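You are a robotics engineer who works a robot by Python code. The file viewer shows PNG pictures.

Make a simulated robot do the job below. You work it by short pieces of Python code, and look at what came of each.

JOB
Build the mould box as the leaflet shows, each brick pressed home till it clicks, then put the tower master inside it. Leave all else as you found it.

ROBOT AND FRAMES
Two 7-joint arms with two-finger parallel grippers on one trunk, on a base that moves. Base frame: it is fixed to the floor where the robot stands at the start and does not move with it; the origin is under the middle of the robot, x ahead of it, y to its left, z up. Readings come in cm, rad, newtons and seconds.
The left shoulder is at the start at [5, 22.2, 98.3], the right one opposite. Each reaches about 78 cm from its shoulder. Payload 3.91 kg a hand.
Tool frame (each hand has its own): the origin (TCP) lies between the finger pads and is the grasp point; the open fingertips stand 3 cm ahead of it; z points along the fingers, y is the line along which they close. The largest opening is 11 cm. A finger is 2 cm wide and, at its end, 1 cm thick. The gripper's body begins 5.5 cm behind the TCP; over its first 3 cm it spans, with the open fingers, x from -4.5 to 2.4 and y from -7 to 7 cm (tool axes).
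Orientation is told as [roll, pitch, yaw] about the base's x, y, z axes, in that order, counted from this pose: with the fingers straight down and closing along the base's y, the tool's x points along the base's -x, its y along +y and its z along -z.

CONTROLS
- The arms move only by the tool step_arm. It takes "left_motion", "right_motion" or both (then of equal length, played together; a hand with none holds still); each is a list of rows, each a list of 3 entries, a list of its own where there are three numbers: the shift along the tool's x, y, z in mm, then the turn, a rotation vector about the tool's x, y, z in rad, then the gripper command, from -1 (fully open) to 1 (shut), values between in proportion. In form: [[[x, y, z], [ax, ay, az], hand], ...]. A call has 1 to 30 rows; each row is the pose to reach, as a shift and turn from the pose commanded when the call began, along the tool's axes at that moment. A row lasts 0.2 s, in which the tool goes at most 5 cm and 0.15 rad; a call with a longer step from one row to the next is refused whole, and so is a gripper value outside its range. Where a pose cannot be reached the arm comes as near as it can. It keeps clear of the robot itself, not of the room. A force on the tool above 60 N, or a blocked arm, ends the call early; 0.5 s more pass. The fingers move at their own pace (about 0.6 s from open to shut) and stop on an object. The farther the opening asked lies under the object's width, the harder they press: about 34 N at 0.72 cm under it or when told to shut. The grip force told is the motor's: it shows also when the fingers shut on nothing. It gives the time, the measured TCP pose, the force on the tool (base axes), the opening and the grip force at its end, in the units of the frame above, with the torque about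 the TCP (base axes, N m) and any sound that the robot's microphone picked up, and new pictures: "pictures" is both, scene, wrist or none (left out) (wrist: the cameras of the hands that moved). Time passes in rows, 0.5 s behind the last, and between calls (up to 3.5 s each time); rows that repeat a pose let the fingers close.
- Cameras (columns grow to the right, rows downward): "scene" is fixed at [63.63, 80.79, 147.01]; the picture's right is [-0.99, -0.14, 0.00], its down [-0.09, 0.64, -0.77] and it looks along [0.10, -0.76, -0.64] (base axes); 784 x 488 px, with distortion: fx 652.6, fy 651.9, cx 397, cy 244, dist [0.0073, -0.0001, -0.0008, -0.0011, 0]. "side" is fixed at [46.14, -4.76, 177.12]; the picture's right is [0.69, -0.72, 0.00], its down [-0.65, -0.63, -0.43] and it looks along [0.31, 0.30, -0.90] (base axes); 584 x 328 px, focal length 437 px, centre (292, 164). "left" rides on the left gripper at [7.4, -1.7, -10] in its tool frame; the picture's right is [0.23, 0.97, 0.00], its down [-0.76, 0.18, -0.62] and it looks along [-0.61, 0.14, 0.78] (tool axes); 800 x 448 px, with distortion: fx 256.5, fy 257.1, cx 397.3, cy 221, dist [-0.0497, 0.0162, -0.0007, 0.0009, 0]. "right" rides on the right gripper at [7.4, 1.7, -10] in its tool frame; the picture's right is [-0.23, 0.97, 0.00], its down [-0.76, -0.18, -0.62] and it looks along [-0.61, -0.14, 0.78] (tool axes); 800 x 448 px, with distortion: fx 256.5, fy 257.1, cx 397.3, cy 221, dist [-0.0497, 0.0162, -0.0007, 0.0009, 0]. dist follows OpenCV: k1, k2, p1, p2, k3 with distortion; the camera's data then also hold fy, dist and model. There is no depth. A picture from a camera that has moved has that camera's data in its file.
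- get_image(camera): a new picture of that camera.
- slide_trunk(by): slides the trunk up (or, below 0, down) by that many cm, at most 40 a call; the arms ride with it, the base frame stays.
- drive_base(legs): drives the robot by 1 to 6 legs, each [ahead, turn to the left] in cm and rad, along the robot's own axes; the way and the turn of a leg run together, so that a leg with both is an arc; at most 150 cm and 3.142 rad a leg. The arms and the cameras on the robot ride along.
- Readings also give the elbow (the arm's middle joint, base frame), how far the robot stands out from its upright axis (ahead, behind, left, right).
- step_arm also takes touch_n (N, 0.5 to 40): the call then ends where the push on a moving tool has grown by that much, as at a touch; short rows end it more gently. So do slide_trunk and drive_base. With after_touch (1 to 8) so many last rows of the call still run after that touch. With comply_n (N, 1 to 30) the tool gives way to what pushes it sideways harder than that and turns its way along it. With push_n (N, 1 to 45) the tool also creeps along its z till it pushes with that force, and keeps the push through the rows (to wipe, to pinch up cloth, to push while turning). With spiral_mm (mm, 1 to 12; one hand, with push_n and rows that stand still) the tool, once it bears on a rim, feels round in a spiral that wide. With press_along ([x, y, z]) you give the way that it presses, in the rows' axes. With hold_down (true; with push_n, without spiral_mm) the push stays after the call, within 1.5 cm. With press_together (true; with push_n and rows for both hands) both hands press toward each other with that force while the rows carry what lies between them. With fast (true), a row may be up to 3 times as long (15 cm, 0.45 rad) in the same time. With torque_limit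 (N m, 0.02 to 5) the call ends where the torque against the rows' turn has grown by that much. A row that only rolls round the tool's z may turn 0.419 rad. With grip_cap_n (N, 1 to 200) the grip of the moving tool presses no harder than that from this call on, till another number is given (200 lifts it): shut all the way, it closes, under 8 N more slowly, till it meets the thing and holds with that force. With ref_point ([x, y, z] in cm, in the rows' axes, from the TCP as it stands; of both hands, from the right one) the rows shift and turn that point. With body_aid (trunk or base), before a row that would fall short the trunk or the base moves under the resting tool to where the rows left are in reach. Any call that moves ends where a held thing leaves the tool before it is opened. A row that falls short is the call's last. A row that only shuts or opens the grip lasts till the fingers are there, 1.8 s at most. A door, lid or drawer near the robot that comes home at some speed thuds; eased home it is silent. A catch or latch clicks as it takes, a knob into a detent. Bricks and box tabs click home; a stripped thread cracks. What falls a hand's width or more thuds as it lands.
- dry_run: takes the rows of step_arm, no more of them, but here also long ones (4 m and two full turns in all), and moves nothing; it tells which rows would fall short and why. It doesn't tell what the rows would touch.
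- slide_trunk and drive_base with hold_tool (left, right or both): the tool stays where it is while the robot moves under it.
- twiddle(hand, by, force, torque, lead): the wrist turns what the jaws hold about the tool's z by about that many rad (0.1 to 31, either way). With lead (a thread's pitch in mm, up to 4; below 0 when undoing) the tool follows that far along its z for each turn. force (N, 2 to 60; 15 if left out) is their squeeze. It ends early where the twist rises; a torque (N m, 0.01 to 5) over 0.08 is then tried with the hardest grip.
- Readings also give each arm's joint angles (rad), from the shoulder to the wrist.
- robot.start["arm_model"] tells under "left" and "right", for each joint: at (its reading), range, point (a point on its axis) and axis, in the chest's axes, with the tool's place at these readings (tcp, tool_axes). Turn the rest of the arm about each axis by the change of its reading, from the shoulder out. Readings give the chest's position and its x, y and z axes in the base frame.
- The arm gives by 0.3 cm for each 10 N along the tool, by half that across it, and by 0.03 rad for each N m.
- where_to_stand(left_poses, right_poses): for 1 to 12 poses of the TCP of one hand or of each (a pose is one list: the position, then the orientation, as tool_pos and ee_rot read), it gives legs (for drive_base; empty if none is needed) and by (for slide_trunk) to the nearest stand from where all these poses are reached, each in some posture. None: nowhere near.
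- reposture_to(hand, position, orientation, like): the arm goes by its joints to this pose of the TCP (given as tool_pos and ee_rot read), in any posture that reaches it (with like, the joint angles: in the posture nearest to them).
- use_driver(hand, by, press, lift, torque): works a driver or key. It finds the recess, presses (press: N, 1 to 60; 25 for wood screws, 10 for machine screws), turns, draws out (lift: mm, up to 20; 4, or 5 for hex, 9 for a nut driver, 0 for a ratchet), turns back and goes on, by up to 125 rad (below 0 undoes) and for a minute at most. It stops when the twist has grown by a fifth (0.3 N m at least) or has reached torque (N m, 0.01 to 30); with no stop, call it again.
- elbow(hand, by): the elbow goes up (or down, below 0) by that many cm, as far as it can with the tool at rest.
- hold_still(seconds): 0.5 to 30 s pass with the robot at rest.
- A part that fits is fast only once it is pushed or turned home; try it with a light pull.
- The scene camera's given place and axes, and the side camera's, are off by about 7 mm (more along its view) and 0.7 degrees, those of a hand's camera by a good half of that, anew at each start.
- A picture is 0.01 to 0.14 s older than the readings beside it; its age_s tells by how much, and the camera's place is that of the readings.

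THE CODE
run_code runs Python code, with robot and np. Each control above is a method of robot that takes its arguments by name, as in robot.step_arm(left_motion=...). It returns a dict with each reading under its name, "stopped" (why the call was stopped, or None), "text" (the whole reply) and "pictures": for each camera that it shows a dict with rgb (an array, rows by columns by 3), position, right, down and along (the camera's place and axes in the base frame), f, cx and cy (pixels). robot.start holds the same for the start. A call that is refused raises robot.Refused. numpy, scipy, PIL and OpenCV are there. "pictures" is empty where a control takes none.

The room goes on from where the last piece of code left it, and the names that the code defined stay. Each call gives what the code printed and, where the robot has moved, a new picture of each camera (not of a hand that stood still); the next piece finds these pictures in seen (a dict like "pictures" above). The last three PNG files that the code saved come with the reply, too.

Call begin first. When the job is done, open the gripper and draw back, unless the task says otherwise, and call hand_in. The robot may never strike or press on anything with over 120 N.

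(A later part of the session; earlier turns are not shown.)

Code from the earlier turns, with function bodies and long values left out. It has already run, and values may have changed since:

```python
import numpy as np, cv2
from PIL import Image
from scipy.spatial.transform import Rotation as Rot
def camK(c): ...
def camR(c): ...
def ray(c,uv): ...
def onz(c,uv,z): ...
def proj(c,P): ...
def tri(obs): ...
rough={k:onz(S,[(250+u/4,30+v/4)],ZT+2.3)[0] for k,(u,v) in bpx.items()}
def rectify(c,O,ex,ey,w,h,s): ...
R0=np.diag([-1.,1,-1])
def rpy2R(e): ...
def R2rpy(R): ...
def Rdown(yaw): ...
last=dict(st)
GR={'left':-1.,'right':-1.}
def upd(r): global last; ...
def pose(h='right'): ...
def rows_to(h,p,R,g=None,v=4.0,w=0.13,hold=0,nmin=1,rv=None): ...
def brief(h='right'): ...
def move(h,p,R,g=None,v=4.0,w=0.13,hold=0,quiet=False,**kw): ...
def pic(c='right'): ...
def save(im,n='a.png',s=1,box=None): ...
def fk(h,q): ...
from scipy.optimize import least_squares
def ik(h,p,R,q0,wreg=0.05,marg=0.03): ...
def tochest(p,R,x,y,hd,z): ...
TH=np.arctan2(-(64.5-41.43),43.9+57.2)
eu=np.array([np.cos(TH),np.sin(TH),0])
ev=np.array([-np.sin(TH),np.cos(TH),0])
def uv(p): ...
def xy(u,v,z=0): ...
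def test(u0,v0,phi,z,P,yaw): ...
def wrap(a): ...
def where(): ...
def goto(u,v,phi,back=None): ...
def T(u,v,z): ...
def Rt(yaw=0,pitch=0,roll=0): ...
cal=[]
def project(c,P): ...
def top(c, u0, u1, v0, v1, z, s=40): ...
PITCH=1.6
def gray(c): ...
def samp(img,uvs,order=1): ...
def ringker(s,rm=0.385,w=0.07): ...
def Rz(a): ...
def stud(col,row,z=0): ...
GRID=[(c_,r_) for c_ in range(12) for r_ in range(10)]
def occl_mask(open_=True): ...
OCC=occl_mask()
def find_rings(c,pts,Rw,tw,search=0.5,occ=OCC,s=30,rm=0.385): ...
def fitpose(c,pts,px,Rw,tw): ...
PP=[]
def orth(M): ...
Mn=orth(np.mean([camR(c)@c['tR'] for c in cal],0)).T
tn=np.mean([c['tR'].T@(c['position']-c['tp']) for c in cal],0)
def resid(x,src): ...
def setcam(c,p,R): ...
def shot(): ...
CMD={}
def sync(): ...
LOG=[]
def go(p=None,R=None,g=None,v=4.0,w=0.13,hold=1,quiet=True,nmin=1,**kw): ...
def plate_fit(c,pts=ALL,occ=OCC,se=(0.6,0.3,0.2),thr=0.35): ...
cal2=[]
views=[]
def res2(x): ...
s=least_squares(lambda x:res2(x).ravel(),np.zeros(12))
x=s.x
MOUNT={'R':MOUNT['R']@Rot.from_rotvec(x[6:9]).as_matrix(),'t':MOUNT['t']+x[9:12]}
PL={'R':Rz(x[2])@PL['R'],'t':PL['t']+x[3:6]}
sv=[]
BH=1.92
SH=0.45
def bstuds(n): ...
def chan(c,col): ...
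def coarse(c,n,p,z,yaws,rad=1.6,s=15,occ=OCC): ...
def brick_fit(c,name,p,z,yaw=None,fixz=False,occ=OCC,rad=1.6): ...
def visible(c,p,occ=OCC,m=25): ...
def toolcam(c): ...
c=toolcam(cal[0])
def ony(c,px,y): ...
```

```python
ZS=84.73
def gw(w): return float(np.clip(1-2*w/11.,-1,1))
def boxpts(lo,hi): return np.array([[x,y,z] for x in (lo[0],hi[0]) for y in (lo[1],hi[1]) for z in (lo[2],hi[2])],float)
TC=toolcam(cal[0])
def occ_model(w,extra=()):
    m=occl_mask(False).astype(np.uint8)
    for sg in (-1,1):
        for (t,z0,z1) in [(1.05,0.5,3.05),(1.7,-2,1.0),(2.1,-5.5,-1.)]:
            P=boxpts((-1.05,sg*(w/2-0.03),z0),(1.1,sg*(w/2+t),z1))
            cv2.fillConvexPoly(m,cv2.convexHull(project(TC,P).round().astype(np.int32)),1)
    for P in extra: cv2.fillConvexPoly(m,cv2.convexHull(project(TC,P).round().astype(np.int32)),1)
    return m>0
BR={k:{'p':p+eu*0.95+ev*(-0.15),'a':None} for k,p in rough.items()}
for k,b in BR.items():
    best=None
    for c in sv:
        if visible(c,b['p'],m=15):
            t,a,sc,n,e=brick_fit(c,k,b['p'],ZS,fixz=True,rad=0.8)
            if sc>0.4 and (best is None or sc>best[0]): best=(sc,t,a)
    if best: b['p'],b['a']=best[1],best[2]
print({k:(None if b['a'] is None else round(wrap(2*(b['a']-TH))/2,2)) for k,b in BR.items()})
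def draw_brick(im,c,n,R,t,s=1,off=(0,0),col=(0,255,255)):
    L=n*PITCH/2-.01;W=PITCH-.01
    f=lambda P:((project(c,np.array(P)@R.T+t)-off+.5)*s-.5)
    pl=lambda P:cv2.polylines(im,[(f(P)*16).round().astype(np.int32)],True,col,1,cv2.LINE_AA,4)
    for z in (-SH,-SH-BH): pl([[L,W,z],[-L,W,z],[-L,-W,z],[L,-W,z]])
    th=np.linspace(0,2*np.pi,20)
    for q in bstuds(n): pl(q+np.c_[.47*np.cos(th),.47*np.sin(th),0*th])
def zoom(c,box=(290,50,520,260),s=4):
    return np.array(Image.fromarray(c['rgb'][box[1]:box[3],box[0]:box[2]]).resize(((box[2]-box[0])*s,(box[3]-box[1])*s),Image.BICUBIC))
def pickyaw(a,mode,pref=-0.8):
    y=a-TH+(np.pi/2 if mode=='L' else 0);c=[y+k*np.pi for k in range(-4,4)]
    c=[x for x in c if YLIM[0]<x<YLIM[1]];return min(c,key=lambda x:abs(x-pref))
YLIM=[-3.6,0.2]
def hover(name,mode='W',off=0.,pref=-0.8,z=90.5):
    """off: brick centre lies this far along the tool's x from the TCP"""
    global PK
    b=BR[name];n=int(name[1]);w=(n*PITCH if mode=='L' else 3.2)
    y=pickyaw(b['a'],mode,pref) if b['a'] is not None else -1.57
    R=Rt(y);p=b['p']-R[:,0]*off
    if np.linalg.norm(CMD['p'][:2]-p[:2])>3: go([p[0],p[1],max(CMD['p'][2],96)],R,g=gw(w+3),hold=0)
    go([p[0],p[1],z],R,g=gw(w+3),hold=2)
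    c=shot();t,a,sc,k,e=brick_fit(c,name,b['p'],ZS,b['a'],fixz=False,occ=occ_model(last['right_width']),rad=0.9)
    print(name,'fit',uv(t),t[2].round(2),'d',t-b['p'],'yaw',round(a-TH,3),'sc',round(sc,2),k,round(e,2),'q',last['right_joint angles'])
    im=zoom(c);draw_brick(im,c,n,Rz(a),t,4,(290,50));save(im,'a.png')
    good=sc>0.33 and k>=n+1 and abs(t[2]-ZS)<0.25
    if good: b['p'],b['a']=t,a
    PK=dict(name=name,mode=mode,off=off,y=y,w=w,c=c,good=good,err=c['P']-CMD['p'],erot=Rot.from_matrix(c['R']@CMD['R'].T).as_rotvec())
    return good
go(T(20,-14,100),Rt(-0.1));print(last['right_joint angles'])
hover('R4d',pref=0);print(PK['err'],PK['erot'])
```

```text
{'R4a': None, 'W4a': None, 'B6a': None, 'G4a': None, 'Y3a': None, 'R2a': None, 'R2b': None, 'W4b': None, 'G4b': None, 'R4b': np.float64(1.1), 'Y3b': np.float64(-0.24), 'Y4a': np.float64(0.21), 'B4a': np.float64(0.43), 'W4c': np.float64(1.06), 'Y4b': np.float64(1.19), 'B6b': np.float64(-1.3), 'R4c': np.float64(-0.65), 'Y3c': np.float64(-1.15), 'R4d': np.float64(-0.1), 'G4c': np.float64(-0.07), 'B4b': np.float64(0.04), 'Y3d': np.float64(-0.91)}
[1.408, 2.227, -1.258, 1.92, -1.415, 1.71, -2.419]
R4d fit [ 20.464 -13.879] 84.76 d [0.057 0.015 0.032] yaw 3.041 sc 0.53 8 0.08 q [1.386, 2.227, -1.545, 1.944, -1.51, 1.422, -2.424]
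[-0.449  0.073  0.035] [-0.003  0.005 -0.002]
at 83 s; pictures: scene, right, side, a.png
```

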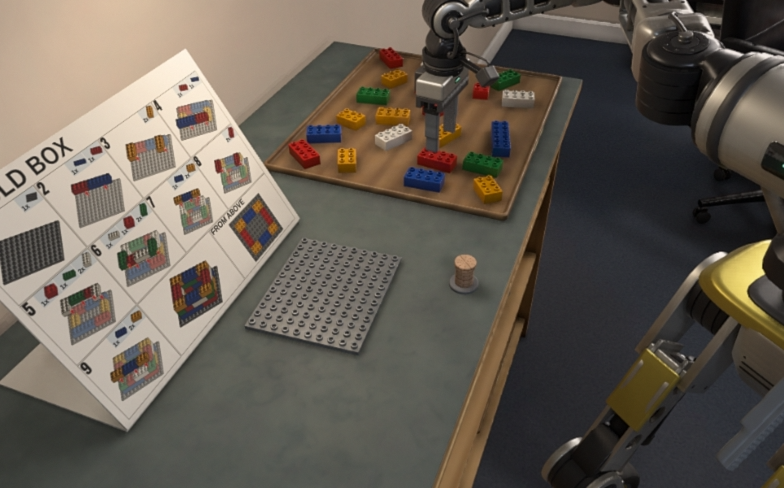

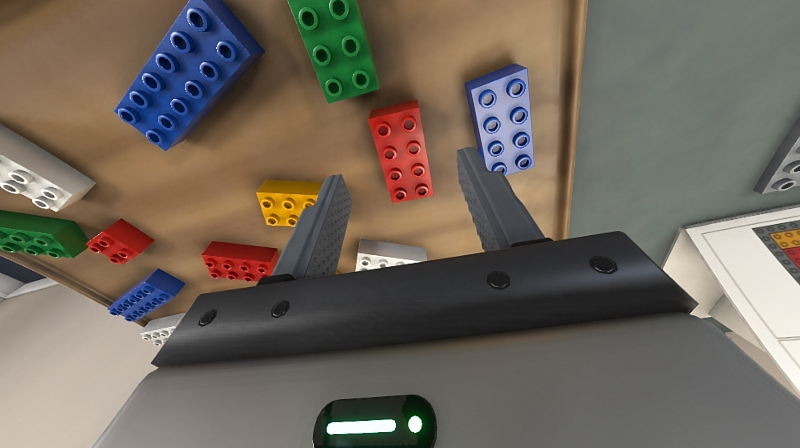

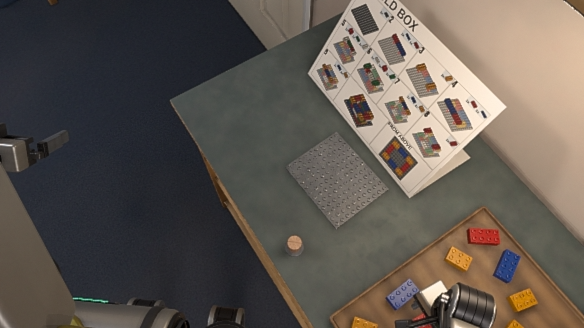

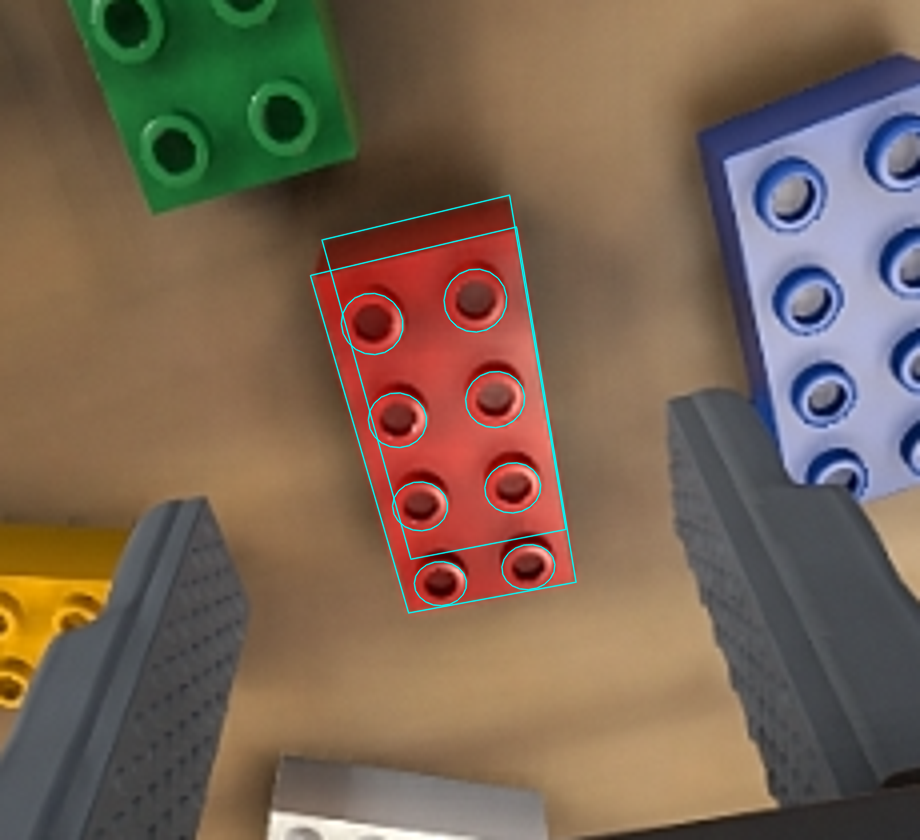

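```python
def shift(p_now,R_now,p_goal,R_goal,**kw):
    """move by the difference between where the tool is seen and where it should be"""
    return go(CMD['p']+(p_goal-p_now),R_goal@R_now.T@CMD['R'],**kw)
TIPUP=0.70   # fingertip above the brick's underside
def held_fit(c,guess=None,draw=False):
    n=int(PK['name'][1]);d=setcam(dict(c),np.zeros(3),R0);a0=np.pi/2 if PK['mode']=='L' else 0.
    g=np.array([-PK['off'],0,-(3+TIPUP-BH-SH)]) if guess is None else guess
    t,a,sc,k,e=brick_fit(d,PK['name'],g,g[2],a0,occ=occ_model(PK['w']),rad=0.5)
    if draw:
        im=zoom(c);draw_brick(im,d,n,Rz(a),t,4,(290,50));save(im,'b.png')
    return t,a,sc,k,e
def grab(lift=96):
    name=PK['name'];b=BR[name];n=int(name[1]);y=pickyaw(b['a'],PK['mode'],PK['y']);R=Rt(y);c=PK['c']
    zg=ZS-SH-BH+TIPUP+3
    p=b['p']-R[:,0]*PK['off'];p[2]=zg+2.4
    shift(c['P'],c['R'],p,R,g=gw(PK['w']+1.5),hold=2,v=1.5)
    c=shot();t,a,sc,k,e=brick_fit(c,name,b['p'],ZS,b['a'],occ=occ_model(last['right_width']),rad=0.4)
    print(' low fit',t-b['p'],round(a-b['a'],3),round(sc,2),k,'tool',c['P']-p)
    if not(sc>0.33 and k>=n+1 and abs(t[2]-ZS)<0.2): t,a=np.r_[b['p'][:2],ZS],b['a']
    R=Rt(pickyaw(a,PK['mode'],PK['y']));p=t-R[:,0]*PK['off'];p[2]=zg+(t[2]-ZS)*0.5
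    r=shift(c['P'],c['R'],p,R,v=0.5,hold=1,touch_n=5)
    if r['stopped']: print('STOPPED on the way down');return False
    r=go(g=1,hold=3);print(' grip',last['right_width'],last['right_finger_force'],last['right_wrist_force'],last['right_tool_pos'])
    go(CMD['p']+[0,0,2],v=1,hold=0);go([*CMD['p'][:2],lift],hold=2)
    c=shot();h=held_fit(c,draw=True);PK['held']=h;print(' held',h[0],np.round(h[1:],3),'w',last['right_width'])
    return True
r=upd(robot.hold_still(seconds=2));c=shot();print(c['P']-CMD['p'])
grab()
```

```text
[-0.458  0.059  0.07 ]
 low fit [-0.041  0.018 -0.022] 0.001 0.5 8 tool [0.114 0.037 0.132]
 grip 3.1 34.2 [-0.3, 0.5, 0.2] [71.05, -17.92, 85.8]
 held [-0.122  0.035 -1.061] [0.004 0.471 7.    0.113] w 3.1
at 91 s; pictures: scene, right, side, b.png
```

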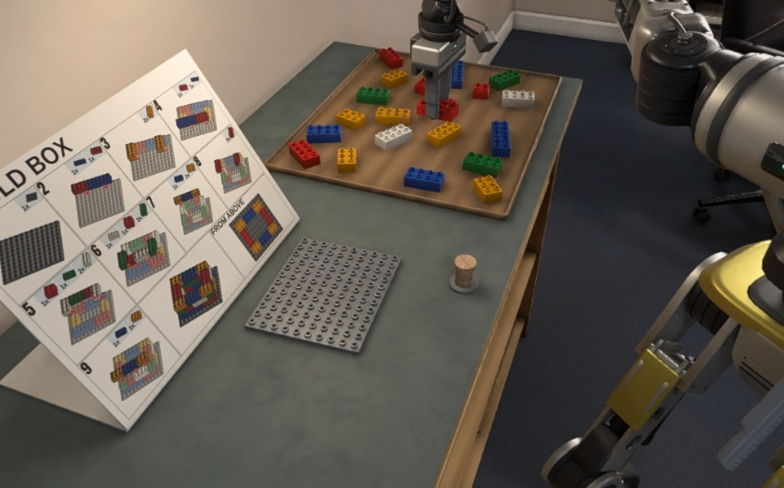

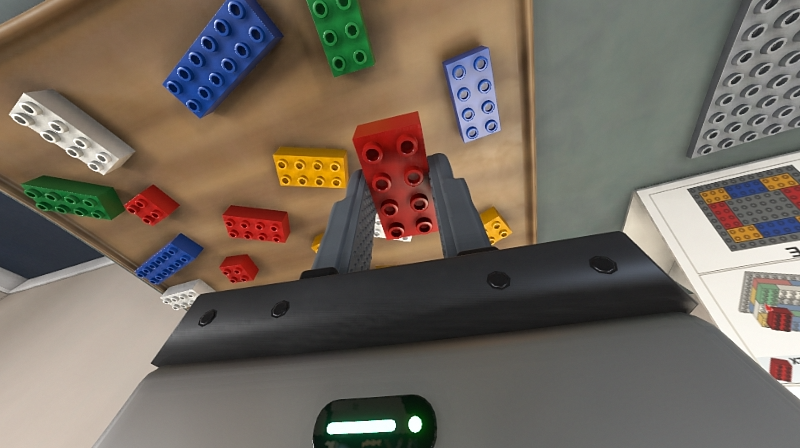

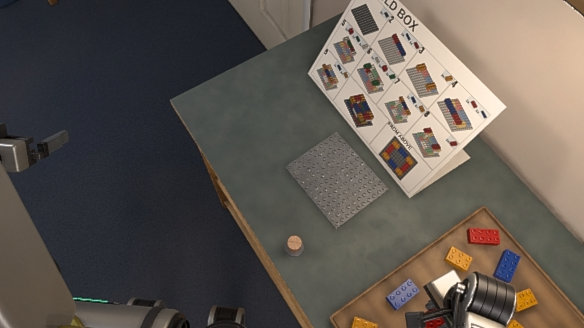

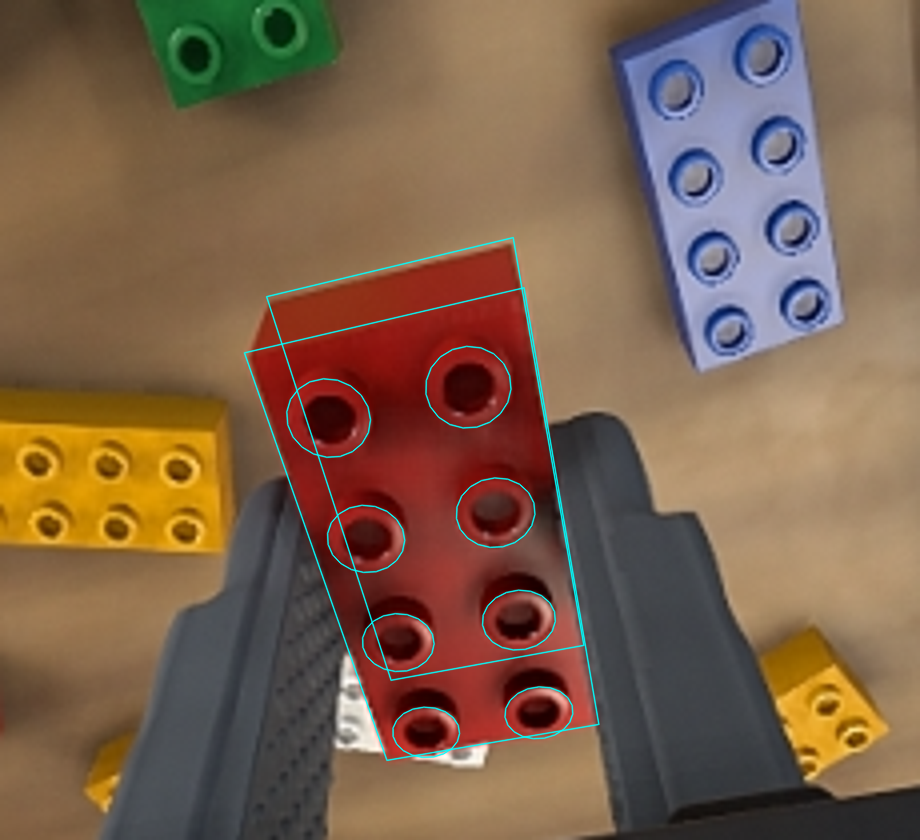

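```python
def edge_pts(n,R,t,cam,bh=BH,inset=0.01):
    L=n*PITCH/2-inset;W=PITCH-inset;z1=-SH;z0=-SH-bh;o=R.T@(cam-t);E=[]
    vis={'+x':o[0]>L+.3,'-x':o[0]<-L-.3,'+y':o[1]>W+.3,'-y':o[1]<-W-.3}
    cs={'+x':((L,-W),(L,W)),'-x':((-L,-W),(-L,W)),'+y':((-L,W),(L,W)),'-y':((-L,-W),(L,-W))}
    for k,(a,b) in cs.items():
        E.append((k+'t',np.r_[a,z1],np.r_[b,z1]))
        if vis[k]: E.append((k+'b',np.r_[a,z0],np.r_[b,z0]))
    for sx in (1,-1):
        for sy in (1,-1):
            if vis['+x' if sx>0 else '-x'] or vis['+y' if sy>0 else '-y']: E.append(('v%d%d'%(sx,sy),np.array([sx*L,sy*W,z0]),np.array([sx*L,sy*W,z1])))
    out=[]
    th=np.linspace(0,2*np.pi,12);circ=np.c_[.55*np.cos(th),.55*np.sin(th),0*th]
    for k,a,b in E:
        m=max(3,int(np.linalg.norm(b-a)/0.15))
        for f in (np.arange(m)+.5)/m:
            if min(f,1-f)*np.linalg.norm(b-a)<0.2: continue
            p=a+(b-a)*f
            q=p+(o-p)*(0-p[2])/(o[2]-p[2])   # where the sight line crosses the stud tops
            if k.endswith('t') and min(np.linalg.norm(bstuds(n)[:,:2]-x[:2],axis=1).min() for x in (q,(p+q)/2))<0.6: continue
            out.append((k,p,(b-a)/np.linalg.norm(b-a)))
    return out
def find_edges(c,EP,R,t,occ,rng=2.5):
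    P=np.array([e[1] for e in EP]);Dd=np.array([e[2] for e in EP])
    a=project(c,P@R.T+t);b=project(c,(P+0.05*Dd)@R.T+t);tg=(b-a)/np.linalg.norm(b-a,axis=1)[:,None];nr=np.c_[-tg[:,1],tg[:,0]]
    ss=np.arange(-rng-1,rng+1.01,0.25);img=c['rgb'].astype(np.float32)
    prof=0
    for dt in (-1,0,1):
        Q=a[:,None]+nr[:,None]*ss[None,:,None]+tg[:,None]*dt
        prof=prof+np.stack([samp(img[...,k],Q) for k in range(3)],-1)/3
    g=np.linalg.norm(prof[:,4:]-prof[:,:-4],axis=2);sm=ss[2:-2]
    i=g[:,2:-2].argmax(1)+2;idx=np.arange(len(P))
    wv=np.stack([g[idx,i+k] for k in range(-2,3)],1);wv=wv-wv.min(1,keepdims=True)+1e-6
    d=sm[i]+0.25*(wv*np.arange(-2,3)).sum(1)/wv.sum(1)
    ai=np.clip(a.round().astype(int),0,[799,447])
    ok=(g[idx,i]>9)&(np.abs(d)<rng-0.3)&~occ[ai[:,1],ai[:,0]]&(a>4).all(1)
    return P,a+nr*d[:,None],nr,d,ok
def fine_fit(c,name,R,t,occ,prior=(30,3,30),verbose=False,bh=BH):
    n=int(name[1]);cc=chan(c,name[0]);pts=bstuds(n);Rp=R.copy()
    for it in range(3):
        o=find_rings(cc,pts,R,t,0.15,occ);ok=o[:,4]>0.3
        EP=edge_pts(n,R,t,c['position'],bh);P,q,nr,d,ek=find_edges(c,EP,R,t,occ,2.5 if it==0 else 1.5)
        def f(x):
            Rx=Rot.from_rotvec(x[:3]).as_matrix()@R;tx=t+x[3:]
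            return np.r_[(project(c,pts[ok]@Rx.T+tx)-o[ok,2:4]).ravel(),0.5*((project(c,P[ek]@Rx.T+tx)-q[ek])*nr[ek]).sum(1),np.array(prior)*Rot.from_matrix(Rx@Rp.T).as_rotvec()]
        s=least_squares(f,np.zeros(6),loss='soft_l1',f_scale=0.15);R=Rot.from_rotvec(s.x[:3]).as_matrix()@R;t=t+s.x[3:]
    if verbose:
        ks=np.array([e[0] for e in EP])
        print({str(k):(int((ek&(ks==k)).sum()),round(float(np.median(d[ek&(ks==k)])),2)) for k in np.unique(ks) if (ek&(ks==k)).any()});print(o[:,[0,1,4]].round(3).T)
    return R,t,int(ok.sum()),int(ek.sum()),float(np.median(np.abs(s.fun)))
c=shot();d=setcam(dict(c),np.zeros(3),R0)
for bh in (1.92,1.85):
    R,t,a,b,e=fine_fit(d,'R4d',Rz(0),PK['held'][0],occ_model(3.1),(3,3,3),True,bh);print(Rot.from_matrix(R).as_rotvec(),t,a,b,e)
c=PK['c'];R,t,a,b,e=fine_fit(c,'R4d',Rz(BR['R4d']['a']),BR['R4d']['p'],occ_model(6.2),(3,3,3),True);print(Rot.from_matrix(R@Rz(-BR['R4d']['a'])).as_rotvec(),t-BR['R4d']['p'],a,b,e)
```

```text
{'+xt': (7, -0.09), '+yt': (9, 0.03), '-xb': (19, -0.08), '-xt': (10, 0.22), '-yt': (20, 0.03), 'v-1-1': (10, -0.05), 'v-11': (10, 0.05)}
[[-0.027 -0.027    nan -0.019  0.001  0.008  0.012  0.009]
 [-0.011  0.004    nan  0.005  0.007 -0.002 -0.007  0.   ]
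 [ 0.643  0.659    nan  0.466  0.533  0.472  0.417  0.492]]
[-0.006 -0.013  0.004] [-0.02   0.019 -1.214] 7 85 0.04843830821377384
{'+xt': (7, 0.09), '+yt': (9, 0.07), '-xb': (19, -0.17), '-xt': (10, 0.36), '-yt': (20, 0.03), 'v-1-1': (10, -0.19), 'v-11': (10, 0.13)}
[[-0.025 -0.025    nan -0.018  0.003  0.01   0.015  0.011]
 [-0.007  0.004    nan  0.004  0.007 -0.003 -0.009 -0.002]
 [ 0.644  0.657    nan  0.464  0.532  0.47   0.414  0.49 ]]
[-0.004 -0.009  0.005] [-0.033  0.021 -1.196] 7 85 0.07687395873799963
{'+xb': (19, 0.12), '+xt': (19, -0.12), '+yt': (40, -0.04), '-xt': (9, -0.11), '-yt': (40, -0.12), 'v1-1': (10, -0.08), 'v11': (10, -0.16)}
[[-0.001 -0.007 -0.006  0.002 -0.002  0.012  0.015  0.021]
 [-0.012 -0.01  -0.023 -0.01  -0.01  -0.005 -0.01  -0.004]
 [ 0.524  0.562  0.547  0.576  0.476  0.574  0.522  0.674]]
[ 0.007 -0.011  0.001] [ 0.051 -0.039 -0.122] 8 147 0.05994827208740861
at 91 s; pictures: none, as the robot has not moved
```

```python
data=[]
for ci,c in enumerate(sv+[PK['c']]):
    occ=occ_model(11 if ci<3 else 6.2)
    for k,b in BR.items():
        if b['a'] is None or not visible(c,b['p'],occ,m=40): continue
        n=int(k[1])
        try: R,t,a,ne,e=fine_fit(c,k,Rz(b['a']),b['p'],occ,(300,300,3))
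        except Exception as ex: print(k,ex);continue
        if a<2*n or ne<60: continue
        o=find_rings(chan(c,k[0]),bstuds(n),R,t,0.15,occ);EP=edge_pts(n,R,t,c['position']);P,q,nr,d,ek=find_edges(c,EP,R,t,occ,1.5)
        data.append((ci,c,k,n,Rot.from_matrix(R).as_euler('xyz')[2],t,o[:,2:4],P[ek],q[ek],nr[ek]));print(ci,k,t,round(e,3))
def f(x):
    out=[]
    for i,(ci,c,k,n,a,t,px,P,q,nr) in enumerate(data):
        R=Rz(a+x[7+3*i]);tt=np.r_[t[:2]+x[8+3*i:10+3*i],ZS+x[3+ci]]
        Q=P.copy();Q[:,2]=-x[0]+(P[:,2]+SH)/BH*x[1]
        L=n*.8-.01;Q[:,0]-=np.sign(P[:,0])*(np.abs(P[:,0])>L-1e-6)*x[2];Q[:,1]-=np.sign(P[:,1])*(np.abs(P[:,1])>1.59-1e-6)*x[2]
        out+= [(project(c,bstuds(n)@R.T+tt)-px).ravel(),0.5*((project(c,Q@R.T+tt)-q)*nr).sum(1)]
    return np.concatenate(out)
s=least_squares(f,np.r_[SH,BH,np.zeros(5+3*len(data))],loss='soft_l1',f_scale=0.15);print(s.x[:7],np.median(np.abs(s.fun)))
```

```text
0 W4c [ 79.57  -24.91   84.581] 0.057
0 R4c [ 94.71  -16.907  84.581] 0.062
0 Y3c [ 86.651 -15.768  84.609] 0.047
0 R4d [ 70.784 -18.206  84.593] 0.065
0 B4b [ 72.349 -11.699  84.465] 0.059
0 Y3d [ 61.456 -10.195  84.475] 0.06
1 B4a [ 92.912 -24.196  84.525] 0.072
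1 Y4b [ 70.392 -27.23   84.53 ] 0.06
1 Y3c [ 86.812 -15.764  84.464] 0.059
1 R4d [ 70.889 -18.165  84.584] 0.066
1 G4c [ 62.809 -17.726  84.611] 0.072
1 B4b [ 72.469 -11.668  84.537] 0.057
1 Y3d [ 61.613 -10.177  84.513] 0.065
2 R4b [ 72.312 -37.542  84.573] 0.056
2 Y3b [ 88.867 -30.27   84.65 ] 0.069
2 Y4b [ 70.386 -27.126  84.633] 0.097
2 B6b [ 59.885 -26.903  84.67 ] 0.06
2 G4c [ 62.795 -17.68   84.578] 0.059
3 B6b [ 59.98  -26.926  84.593] 0.079
3 R4d [ 71.021 -18.119  84.643] 0.06
[ 0.436  1.86   0.016  0.006 -0.004  0.057 -0.006] 0.05763514080717078
at 91 s; pictures: none, as the robot has not moved
```

```python
SH=0.436
_ep=edge_pts
def edge_pts(n,R,t,cam,bh=None,inset=0.026): return _ep(n,R,t,cam,1.86,inset)
c=shot();d=setcam(dict(c),np.zeros(3),R0)
for pr in ((3,3,3),(300,3,300),(300,300,300)):
    R,t,a,b,e=fine_fit(d,'R4d',Rz(0),PK['held'][0],occ_model(3.1),pr,True);print(Rot.from_matrix(R).as_rotvec(),t,a,b,e)
PLAN=[('R4d',1,1,4,2,0)]
BUILT=[]   # (name,col,row,ncols,nrows,layer)
def slot_t(s):
    _,c0,r0,nc,nr,l=s;return stud(c0+(nc-1)/2,r0+(nr-1)/2,(l+1)*BH)
def slot_box(s):
    t=slot_t(s);h=np.array([s[4]*.8,s[3]*.8]);return np.r_[t[:2]-h,t[2]-SH-BH],np.r_[t[:2]+h,t[2]]
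def struct_pts():
    H={g:(0,'W') for g in GRID}
    for s in BUILT:
        for i in range(s[3]):
            for j in range(s[4]): H[(s[1]+i,s[2]+j)]=((s[5]+1)*BH,s[0][0])
    return np.array([stud(*g,H[g][0]) for g in GRID]),np.array([H[g][1] for g in GRID])
def unblocked(pts,o):
    ok=np.ones(len(pts),bool)
    for dx in ([.55,0,0],[-.55,0,0],[0,.55,0],[0,-.55,0]):
        p=pts+dx+[0,0,0.02];d=o-p
        for s in BUILT:
            lo,hi=slot_box(s);t1=(lo-p)/d;t2=(hi-p)/d
            ok&=~((np.minimum(t1,t2).max(1)<np.maximum(t1,t2).min(1))&(np.maximum(t1,t2).min(1)>0))
    return ok
def struct_fit(c,occ,se=(0.55,0.25,0.15),thr=0.38):
    pts,cols=struct_pts();Rw,tw=PL['R'],PL['t']
    k=unblocked(pts,Rw.T@(c['position']-tw));pts=pts[k];cols=cols[k]
    for i,s_ in enumerate(se):
        o=np.full((len(pts),5),np.nan)
        for col in set(cols): o[cols==col]=find_rings(chan(c,col),pts[cols==col],Rw,tw,s_,occ)
        ok=o[:,4]>thr
        if i==0: tw=tw+Rw@np.r_[np.median(o[ok,:2],0),0];continue
        Rw,tw,e=fitpose(c,pts[ok],o[ok,2:4],Rw,tw)
    return Rw,tw,int(ok.sum()),e
def held_occ():
    n=int(PK['name'][1]);R,t=PK['Rb'],PK['tb']
    P=(boxpts((-n*.8-.05,-1.65,-SH-BH),(n*.8+.05,1.65,0.05))@R.T+t)@R0   # into the tool frame
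    return occ_model(PK['w'],[P])
def measure_held(c,verbose=False):
    d=setcam(dict(c),np.zeros(3),R0);a0=np.pi/2 if PK['mode']=='L' else 0.
    R,t,a,b,e=fine_fit(d,PK['name'],Rz(a0),PK.get('tb',PK['held'][0]),occ_model(PK['w']),(150,20,100),verbose)
    PK['Rb'],PK['tb']=R,t;return Rot.from_matrix(R@Rz(-a0)).as_rotvec(),t,a,b,round(e,3)
def look(verbose=True,held=True):
    """where the held brick is with respect to its slot, in the plate's axes"""
    c=shot();s=PK['slot']
    h=measure_held(c) if held else None
    Rw,tw,n,e=struct_fit(c,held_occ())
    Rb=c['R']@R0@PK['Rb'];tb=c['P']+c['R']@R0@PK['tb']
    d=Rw.T@(tb-tw)-slot_t(s)
    Rrel=Rw.T@Rb;k=np.round(np.arctan2(Rrel[1,0],Rrel[0,0])/(np.pi/2));rv=Rot.from_matrix(Rrel@Rz(-k*np.pi/2)).as_rotvec()
    PK.update(d=d,rv=rv,Rw=Rw,tw=tw,lc=c,tbw=tb,Rbw=Rb)
    if verbose: print(' look d',d,'rv',rv,'n',n,round(e,3),'plate',tw-PL['t'],round(float(Rot.from_matrix(Rw@PL['R'].T).as_rotvec()[2]),3),'held',*(h or ()))
    return d,rv
def correct(dz,dxy=(0,0),rot=True,**kw):
    """bring the held brick dz above its seat"""
    c=PK['lc'];Rw=PK['Rw'];dR=Rot.from_rotvec(-Rw@PK['rv']*(1 if rot else 0)).as_matrix()
    tb=PK['tbw']+Rw@(np.r_[dxy,dz]-PK['d'])
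    return shift(c['P'],c['R'],tb+dR@(c['P']-PK['tbw']),dR@c['R'],**kw)
def over(slot,yaw,dz=3.0):
    PK['slot']=slot;R=PL['R']@Rdown(yaw);PK['pyaw']=yaw
    p=PL['t']+PL['R']@slot_t(slot)-R@R0@PK['tb']
    go([p[0],p[1],max(CMD['p'][2],p[2]+7)],R,hold=0);go(p+[0,0,dz],R,hold=2)
print(measure_held(c))
over(('R4d',1,1,4,2,0),-np.pi/2);look()
correct(1.2,v=0.7,hold=2);look()
```

```text
{'+xt': (6, -0.03), '+yt': (9, -0.05), '-xb': (18, -0.11), '-xt': (11, 0.26), '-yt': (20, 0.06), 'v-1-1': (10, -0.12), 'v-11': (10, 0.06)}
[[-0.016 -0.019    nan -0.019  0.001  0.005  0.01   0.004]
 [-0.004 -0.002    nan -0.     0.013 -0.004  0.     0.   ]
 [ 0.636  0.648    nan  0.462  0.525  0.467  0.42   0.493]]
[-0.004 -0.006  0.003] [-0.067  0.027 -1.14 ] 7 84 0.05329951017771748
{'+xt': (6, 0.03), '+yt': (9, -0.05), '-xb': (18, -0.11), '-xt': (11, 0.16), '-yt': (20, 0.02), 'v-1-1': (10, -0.06), 'v-11': (10, 0.14)}
[[-0.017 -0.025    nan -0.023  0.006  0.001  0.014  0.002]
 [-0.004 -0.001    nan  0.003  0.018  0.002  0.006  0.009]
 [ 0.636  0.654    nan  0.466  0.524  0.468  0.415  0.491]]
[-0.    -0.004  0.001] [-0.064  0.022 -1.143] 7 84 0.04901477462724144
{'+xt': (6, 0.13), '+yt': (9, -0.01), '-xb': (18, -0.06), '-xt': (11, 0.07), '-yt': (20, 0.02), 'v-1-1': (10, -0.1), 'v-11': (10, 0.16)}
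[[-0.024 -0.032    nan -0.029  0.004 -0.002  0.016  0.004]
 [-0.002 -0.001    nan  0.003  0.019  0.003  0.005  0.009]
 [ 0.643  0.656    nan  0.468  0.526  0.469  0.413  0.492]]
[-0.    -0.     0.001] [-0.062  0.022 -1.14 ] 7 84 0.053349356289071864
(array([-0.   , -0.005,  0.003]), array([-0.066,  0.024, -1.14 ]), 7, 85, 0.054)
 look d [0.002 0.189 3.131] rv [-0.001 -0.001  0.004] n 37 0.041 plate [-0.097  0.009  0.052] 0.0 held [-0.    -0.003  0.004] [-0.072  0.026 -1.113] 7 87 0.065
 look d [-0.119 -0.042  1.265] rv [-0.002  0.001 -0.007] n 35 0.037 plate [-0.035  0.003 -0.002] 0.0 held [-0.001 -0.005  0.002] [-0.077  0.023 -1.099] 7 85 0.09
at 96 s; pictures: scene, right, side
```

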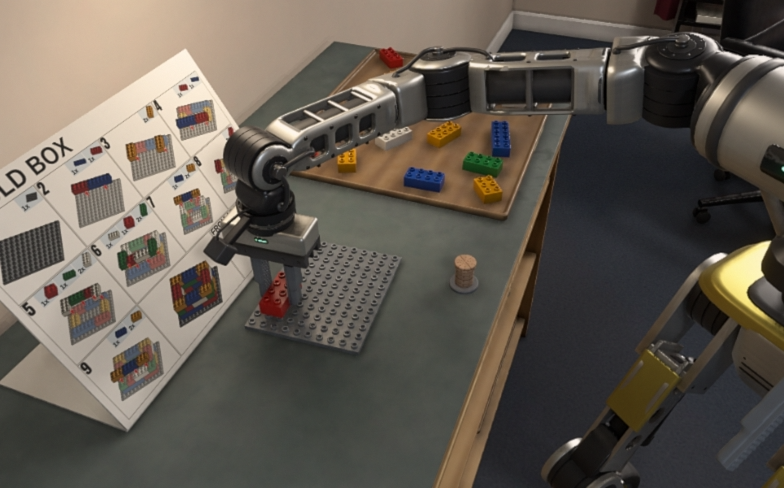

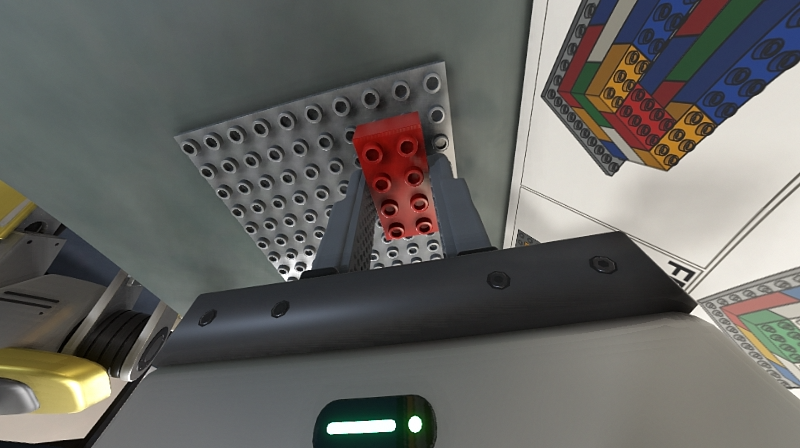

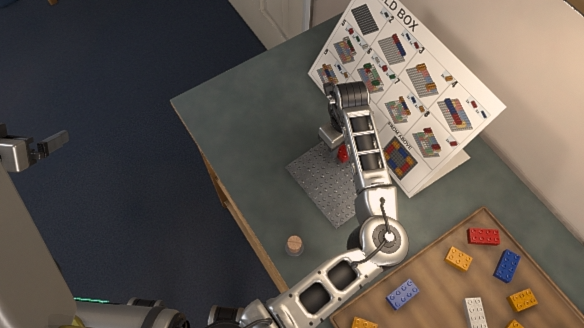

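```python
def align(dz=0.8,tol=0.03,nmax=6,dxy=(0,0)):
    for i in range(nmax):
        d,rv=PK['d'],PK['rv']
        if np.abs(d[:2]-dxy).max()<tol and abs(d[2]-dz)<0.15 and abs(rv[2])<0.005 and np.abs(rv[:2]).max()<0.008: return True
        correct(dz,dxy,v=0.5,hold=1);look()
    return False
print(align(0.75))
r=go(CMD['p']-[0,0,0.8],v=0.1,hold=1,touch_n=3);print(r['text']);look()
```

```text
look d [-0.101 -0.045  0.725] rv [0.001 0.001 0.001] n 36 0.035 plate [ 0.027 -0.009 -0.027] 0.0 held [-0.    -0.003  0.001] [-0.078  0.026 -1.097] 7 86 0.076
 look d [0.059 0.013 0.664] rv [0.001 0.002 0.001] n 34 0.032 plate [ 0.089  0.044 -0.003] 0.001 held [-0.    -0.002  0.002] [-0.075  0.027 -1.101] 7 91 0.081
 look d [0.083 0.035 0.739] rv [0.001 0.    0.002] n 35 0.04 plate [0.055 0.08  0.038] 0.0 held [-0.    -0.002  0.002] [-0.076  0.027 -1.1  ] 7 90 0.076
 look d [0.005 0.027 0.723] rv [0.001 0.    0.002] n 36 0.036 plate [-0.04  -0.004 -0.067] 0.0 held [-0.    -0.002  0.001] [-0.076  0.027 -1.1  ] 7 90 0.079
True
right pos [88.39, 20.03, 86.29] rot [0.002, 0.001, -1.727] F [-0.5, -0.9, 0.0] w 3.1 q [1.292, 0.876, -1.258, 1.155, -1.772, 1.587, -0.489] stop stopped in row 6 (right hand): the force on the tool changed by as much as was asked; the commanded pose now lies on the row's line, as far along as the tool got
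   err [-0.183  0.223  0.393] [0.001 0.001 0.001]
time_s: 99.6
left_tool_pos: [39.89, 56.1, 108.01]
left_ee_rot: [-0.009, -0.797, 0.686]
left_wrist_force: [-0.4, 0.5, 0.1]
left_torque: [0.01, -0.01, 0.02]
left_width: 11.03
left_finger_force: 0.0
left_joint angles: [1.272, 0.892, -0.693, 2.496, 1.112, -1.97, 1.223]
left_elbow: [13.8, 66.67, 105.99]
right_tool_pos: [88.39, 20.03, 86.29]
right_ee_rot: [0.002, 0.001, -1.727]
right_wrist_force: [-0.5, -0.9, 0.0]
right_torque: [-0.01, -0.01, 0.03]
right_width: 3.1
right_finger_force: 34.1
right_joint angles: [1.292, 0.876, -1.258, 1.155, -1.772, 1.587, -0.489]
right_elbow: [69.4, -1.81, 105.02]
right joints allow a turn about the tool's z of: [3.491, -2.443]
trunk travel left (down, up): [-34.6, 13.6]
robot x, y, heading: [22.58, 17.12, 0.677]
stands out: [62.4, 29.3, 51.6, 50.4]
chest position: [22.73, 16.72, 110.37]
chest axes: [[0.7798, 0.626, 0.0], [-0.626, 0.7798, 0.0], [0.0, 0.0, 1.0]]
stopped in row 6 (right hand): the force on the tool changed by as much as was asked; the commanded pose now lies on the row's line, as far along as the tool got
 look d [0.028 0.012 0.396] rv [ 0.001  0.    -0.   ] n 34 0.026 plate [-0.08  -0.    -0.045] 0.002 held [-0.    -0.003  0.002] [-0.074  0.028 -1.102] 7 88 0.075
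at 100 s; pictures: scene, right, side
```

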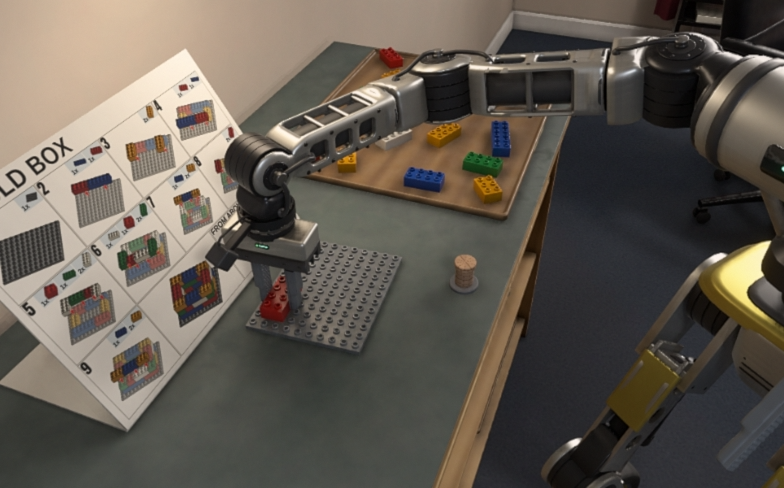

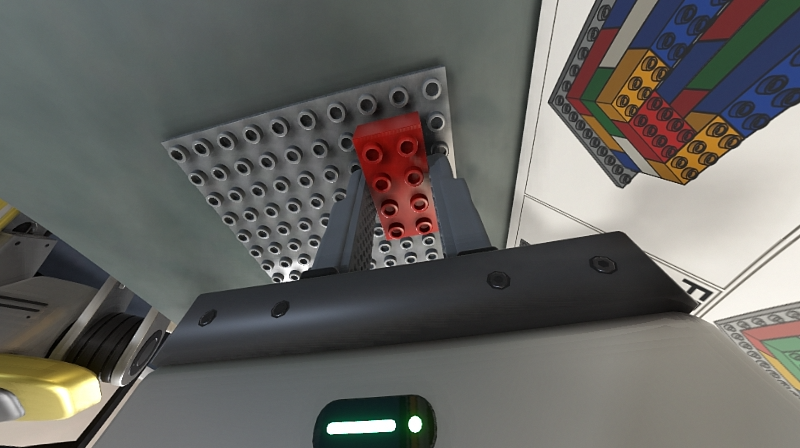

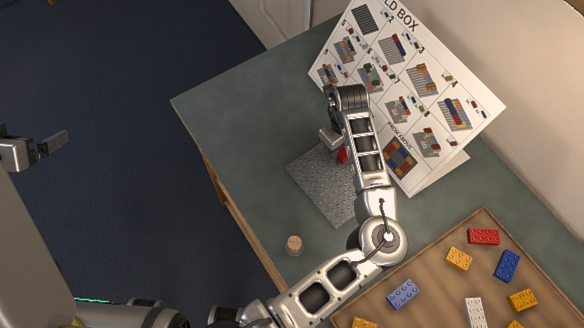

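```python
def extra(r):
    known=('time_s','left_','right_','right joints','trunk','robot x','stands','chest')
    return [l for l in r['text'].split('\n') if not l.startswith(known)]
def push(F,rows=8,**kw):
    r=upd(robot.step_arm(right_motion=[[[0,0,0],[0,0,0],GR['right']]]*rows,push_n=F,**kw));LOG.append(r['text']);sync()
    print(' push',F,'pos',last['right_tool_pos'],'F',last['right_wrist_force'],'T',last['right_torque'],'w',last['right_width'],extra(r));return r
r=push(20);look();print(r.keys())
```

```text
push 20 pos [88.43, 19.93, 86.28] F [-1.7, -3.6, 18.9] T [-0.12, 0.06, 0.04] w 3.1 []
 look d [0.018 0.002 0.312] rv [ 0.006 -0.004 -0.001] n 34 0.034 plate [-0.129 -0.119 -0.018] 0.004 held [ 0.    -0.002  0.002] [-0.072  0.026 -1.107] 7 85 0.065
dict_keys(['stopped', 'text', 'time_s', 'left_tool_pos', 'left_ee_rot', 'left_wrist_force', 'left_mean force', 'left_torque', 'left_width', 'left_finger_force', 'left_joint angles', 'left_elbow', 'right_tool_pos', 'right_ee_rot', 'right_wrist_force', 'right_mean force', 'right_torque', 'right_width', 'right_finger_force', 'right_joint angles', 'right_elbow', "right joints allow a turn about the tool's z of", 'trunk travel left (down, up)', 'robot x, y, heading', 'stands out', 'chest position', 'chest axes', 'pictures'])
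at 101 s; pictures: scene, side
```

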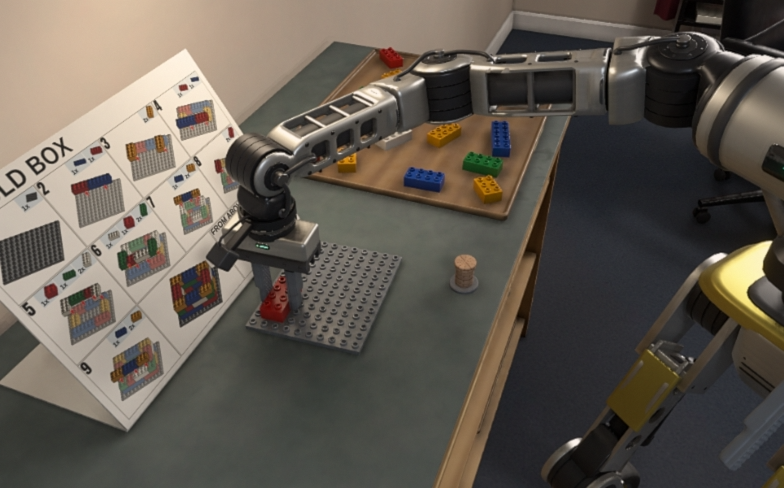

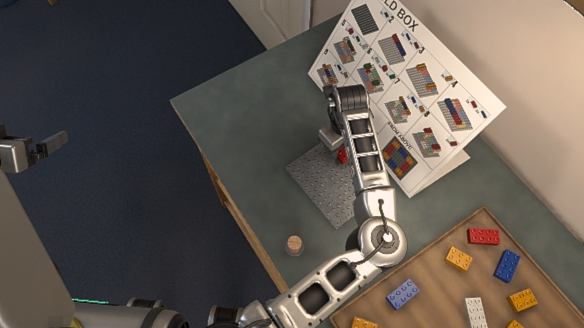

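```python
r=push(35,rows=10);look()
```

```text
push 35 pos [88.39, 20.04, 85.97] F [-1.5, -4.3, 34.5] T [-0.3, 0.35, 0.1] w 3.1 []
 look d [0.023 0.004 0.082] rv [ 0.005 -0.001 -0.001] n 34 0.031 plate [-0.08   0.017 -0.008] 0.004 held [ 0.    -0.001  0.002] [-0.07   0.025 -1.11 ] 7 87 0.08
at 104 s; pictures: scene, side
```

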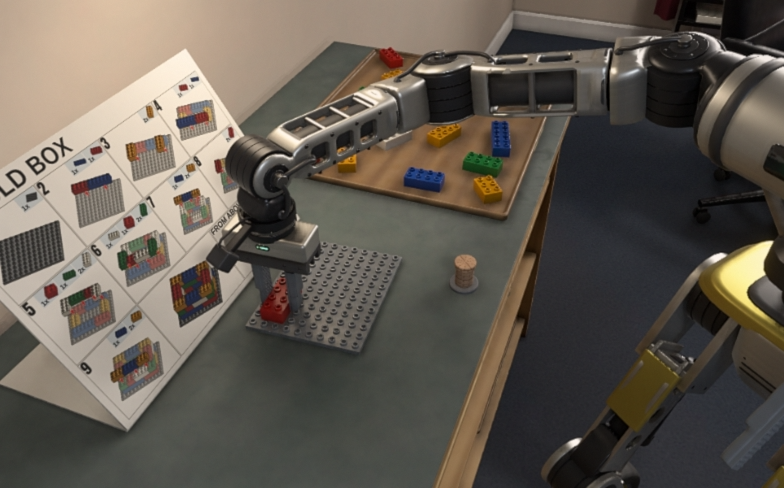

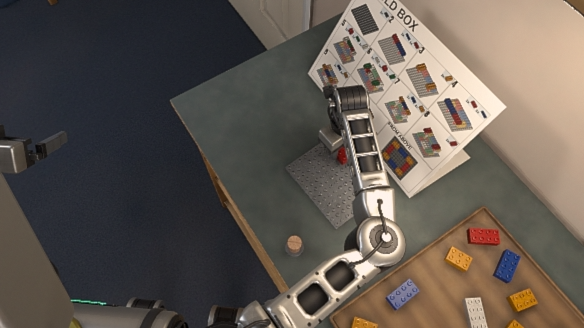

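```python
print(r['text']);print(r.keys())
save(zoom(PK['lc'],(300,70,500,260),6),'a.png');save(pic('scene'),'b.png',8,(235,270,335,350))
```

```text
time_s: 103.6
left_tool_pos: [39.58, 56.1, 108.0]
left_ee_rot: [-0.012, -0.8, 0.687]
left_wrist_force: [0.6, 0.3, 0.1]
left_mean force: [0.12, -0.14, 0.24]
left_torque: [-0.01, 0.05, 0.01]
left_width: 11.03
left_finger_force: 0.0
left_joint angles: [1.272, 0.892, -0.693, 2.496, 1.112, -1.969, 1.223]
left_elbow: [13.8, 66.67, 105.99]
right_tool_pos: [88.39, 20.04, 85.97]
right_ee_rot: [0.001, 0.004, -1.726]
right_wrist_force: [-1.5, -4.3, 34.5]
right_mean force: [-2.14, -4.22, 32.1]
right_torque: [-0.3, 0.35, 0.1]
right_width: 3.1
right_finger_force: 33.7
right_joint angles: [1.283, 0.867, -1.257, 1.134, -1.773, 1.574, -0.501]
right_elbow: [69.88, -1.39, 104.89]
right joints allow a turn about the tool's z of: [3.491, -2.443]
trunk travel left (down, up): [-34.6, 13.6]
robot x, y, heading: [22.58, 17.12, 0.677]
stands out: [62.4, 29.3, 51.8, 50.1]
chest position: [22.45, 16.6, 110.42]
chest axes: [[0.7798, 0.626, 0.0034], [-0.626, 0.7798, -0.0021], [-0.0039, -0.0005, 1.0]]
dict_keys(['stopped', 'text', 'time_s', 'left_tool_pos', 'left_ee_rot', 'left_wrist_force', 'left_mean force', 'left_torque', 'left_width', 'left_finger_force', 'left_joint angles', 'left_elbow', 'right_tool_pos', 'right_ee_rot', 'right_wrist_force', 'right_mean force', 'right_torque', 'right_width', 'right_finger_force', 'right_joint angles', 'right_elbow', "right joints allow a turn about the tool's z of", 'trunk travel left (down, up)', 'robot x, y, heading', 'stands out', 'chest position', 'chest axes', 'pictures'])
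at 104 s; pictures: a.png, b.png
```

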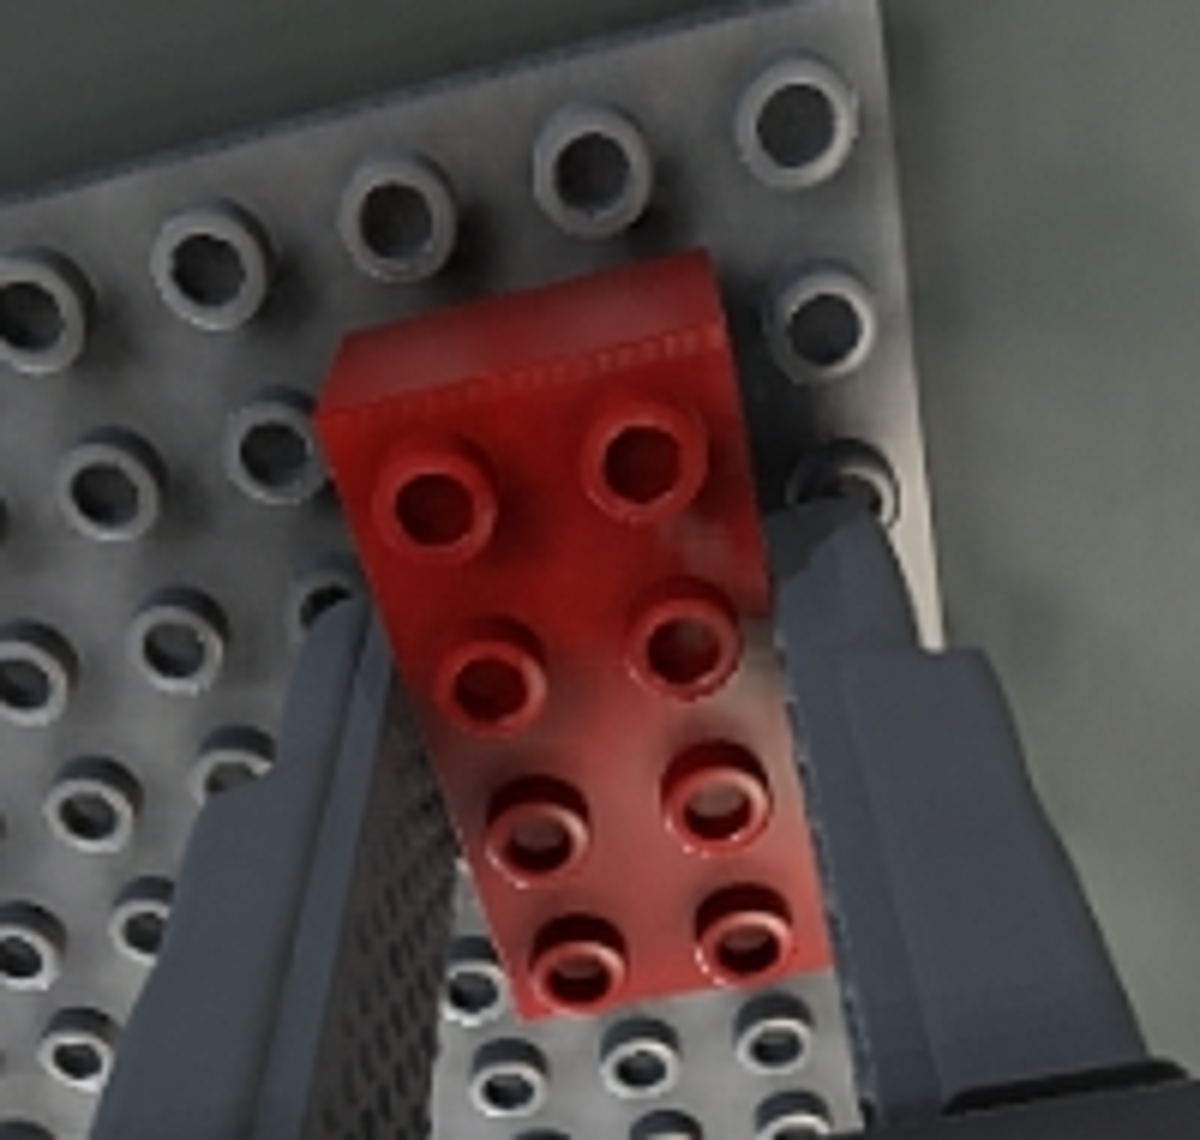

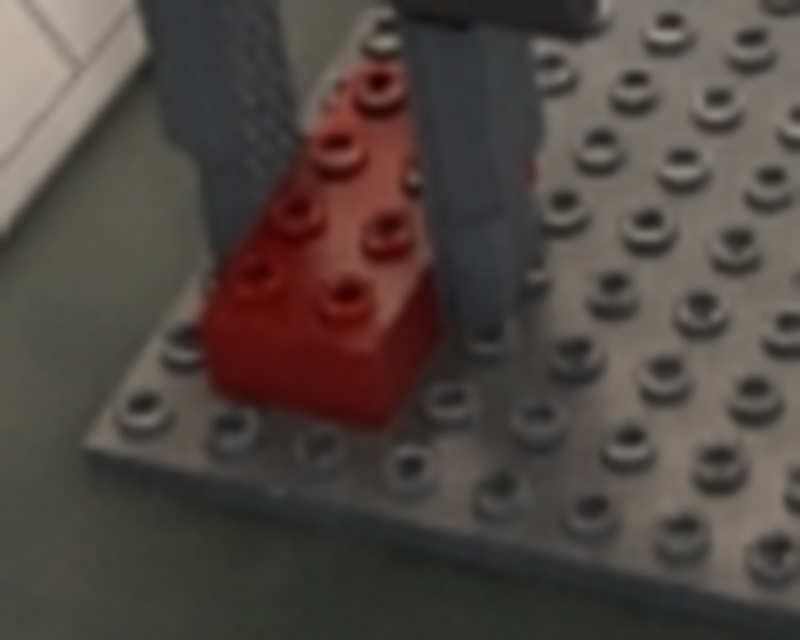

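```python
r=push(45,rows=10);look();print(r['right_mean force'])
```

```text
push 45 pos [88.39, 20.04, 85.97] F [-3.4, -6.3, 43.8] T [-0.4, 0.46, 0.05] w 3.1 []
 look d [0.023 0.003 0.082] rv [ 0.005 -0.001 -0.001] n 34 0.029 plate [-0.079  0.014 -0.003] 0.004 held [ 0.    -0.002  0.002] [-0.07   0.024 -1.11 ] 7 89 0.076
[-2.78, -5.86, 43.51]
at 106 s; pictures: scene, side
```

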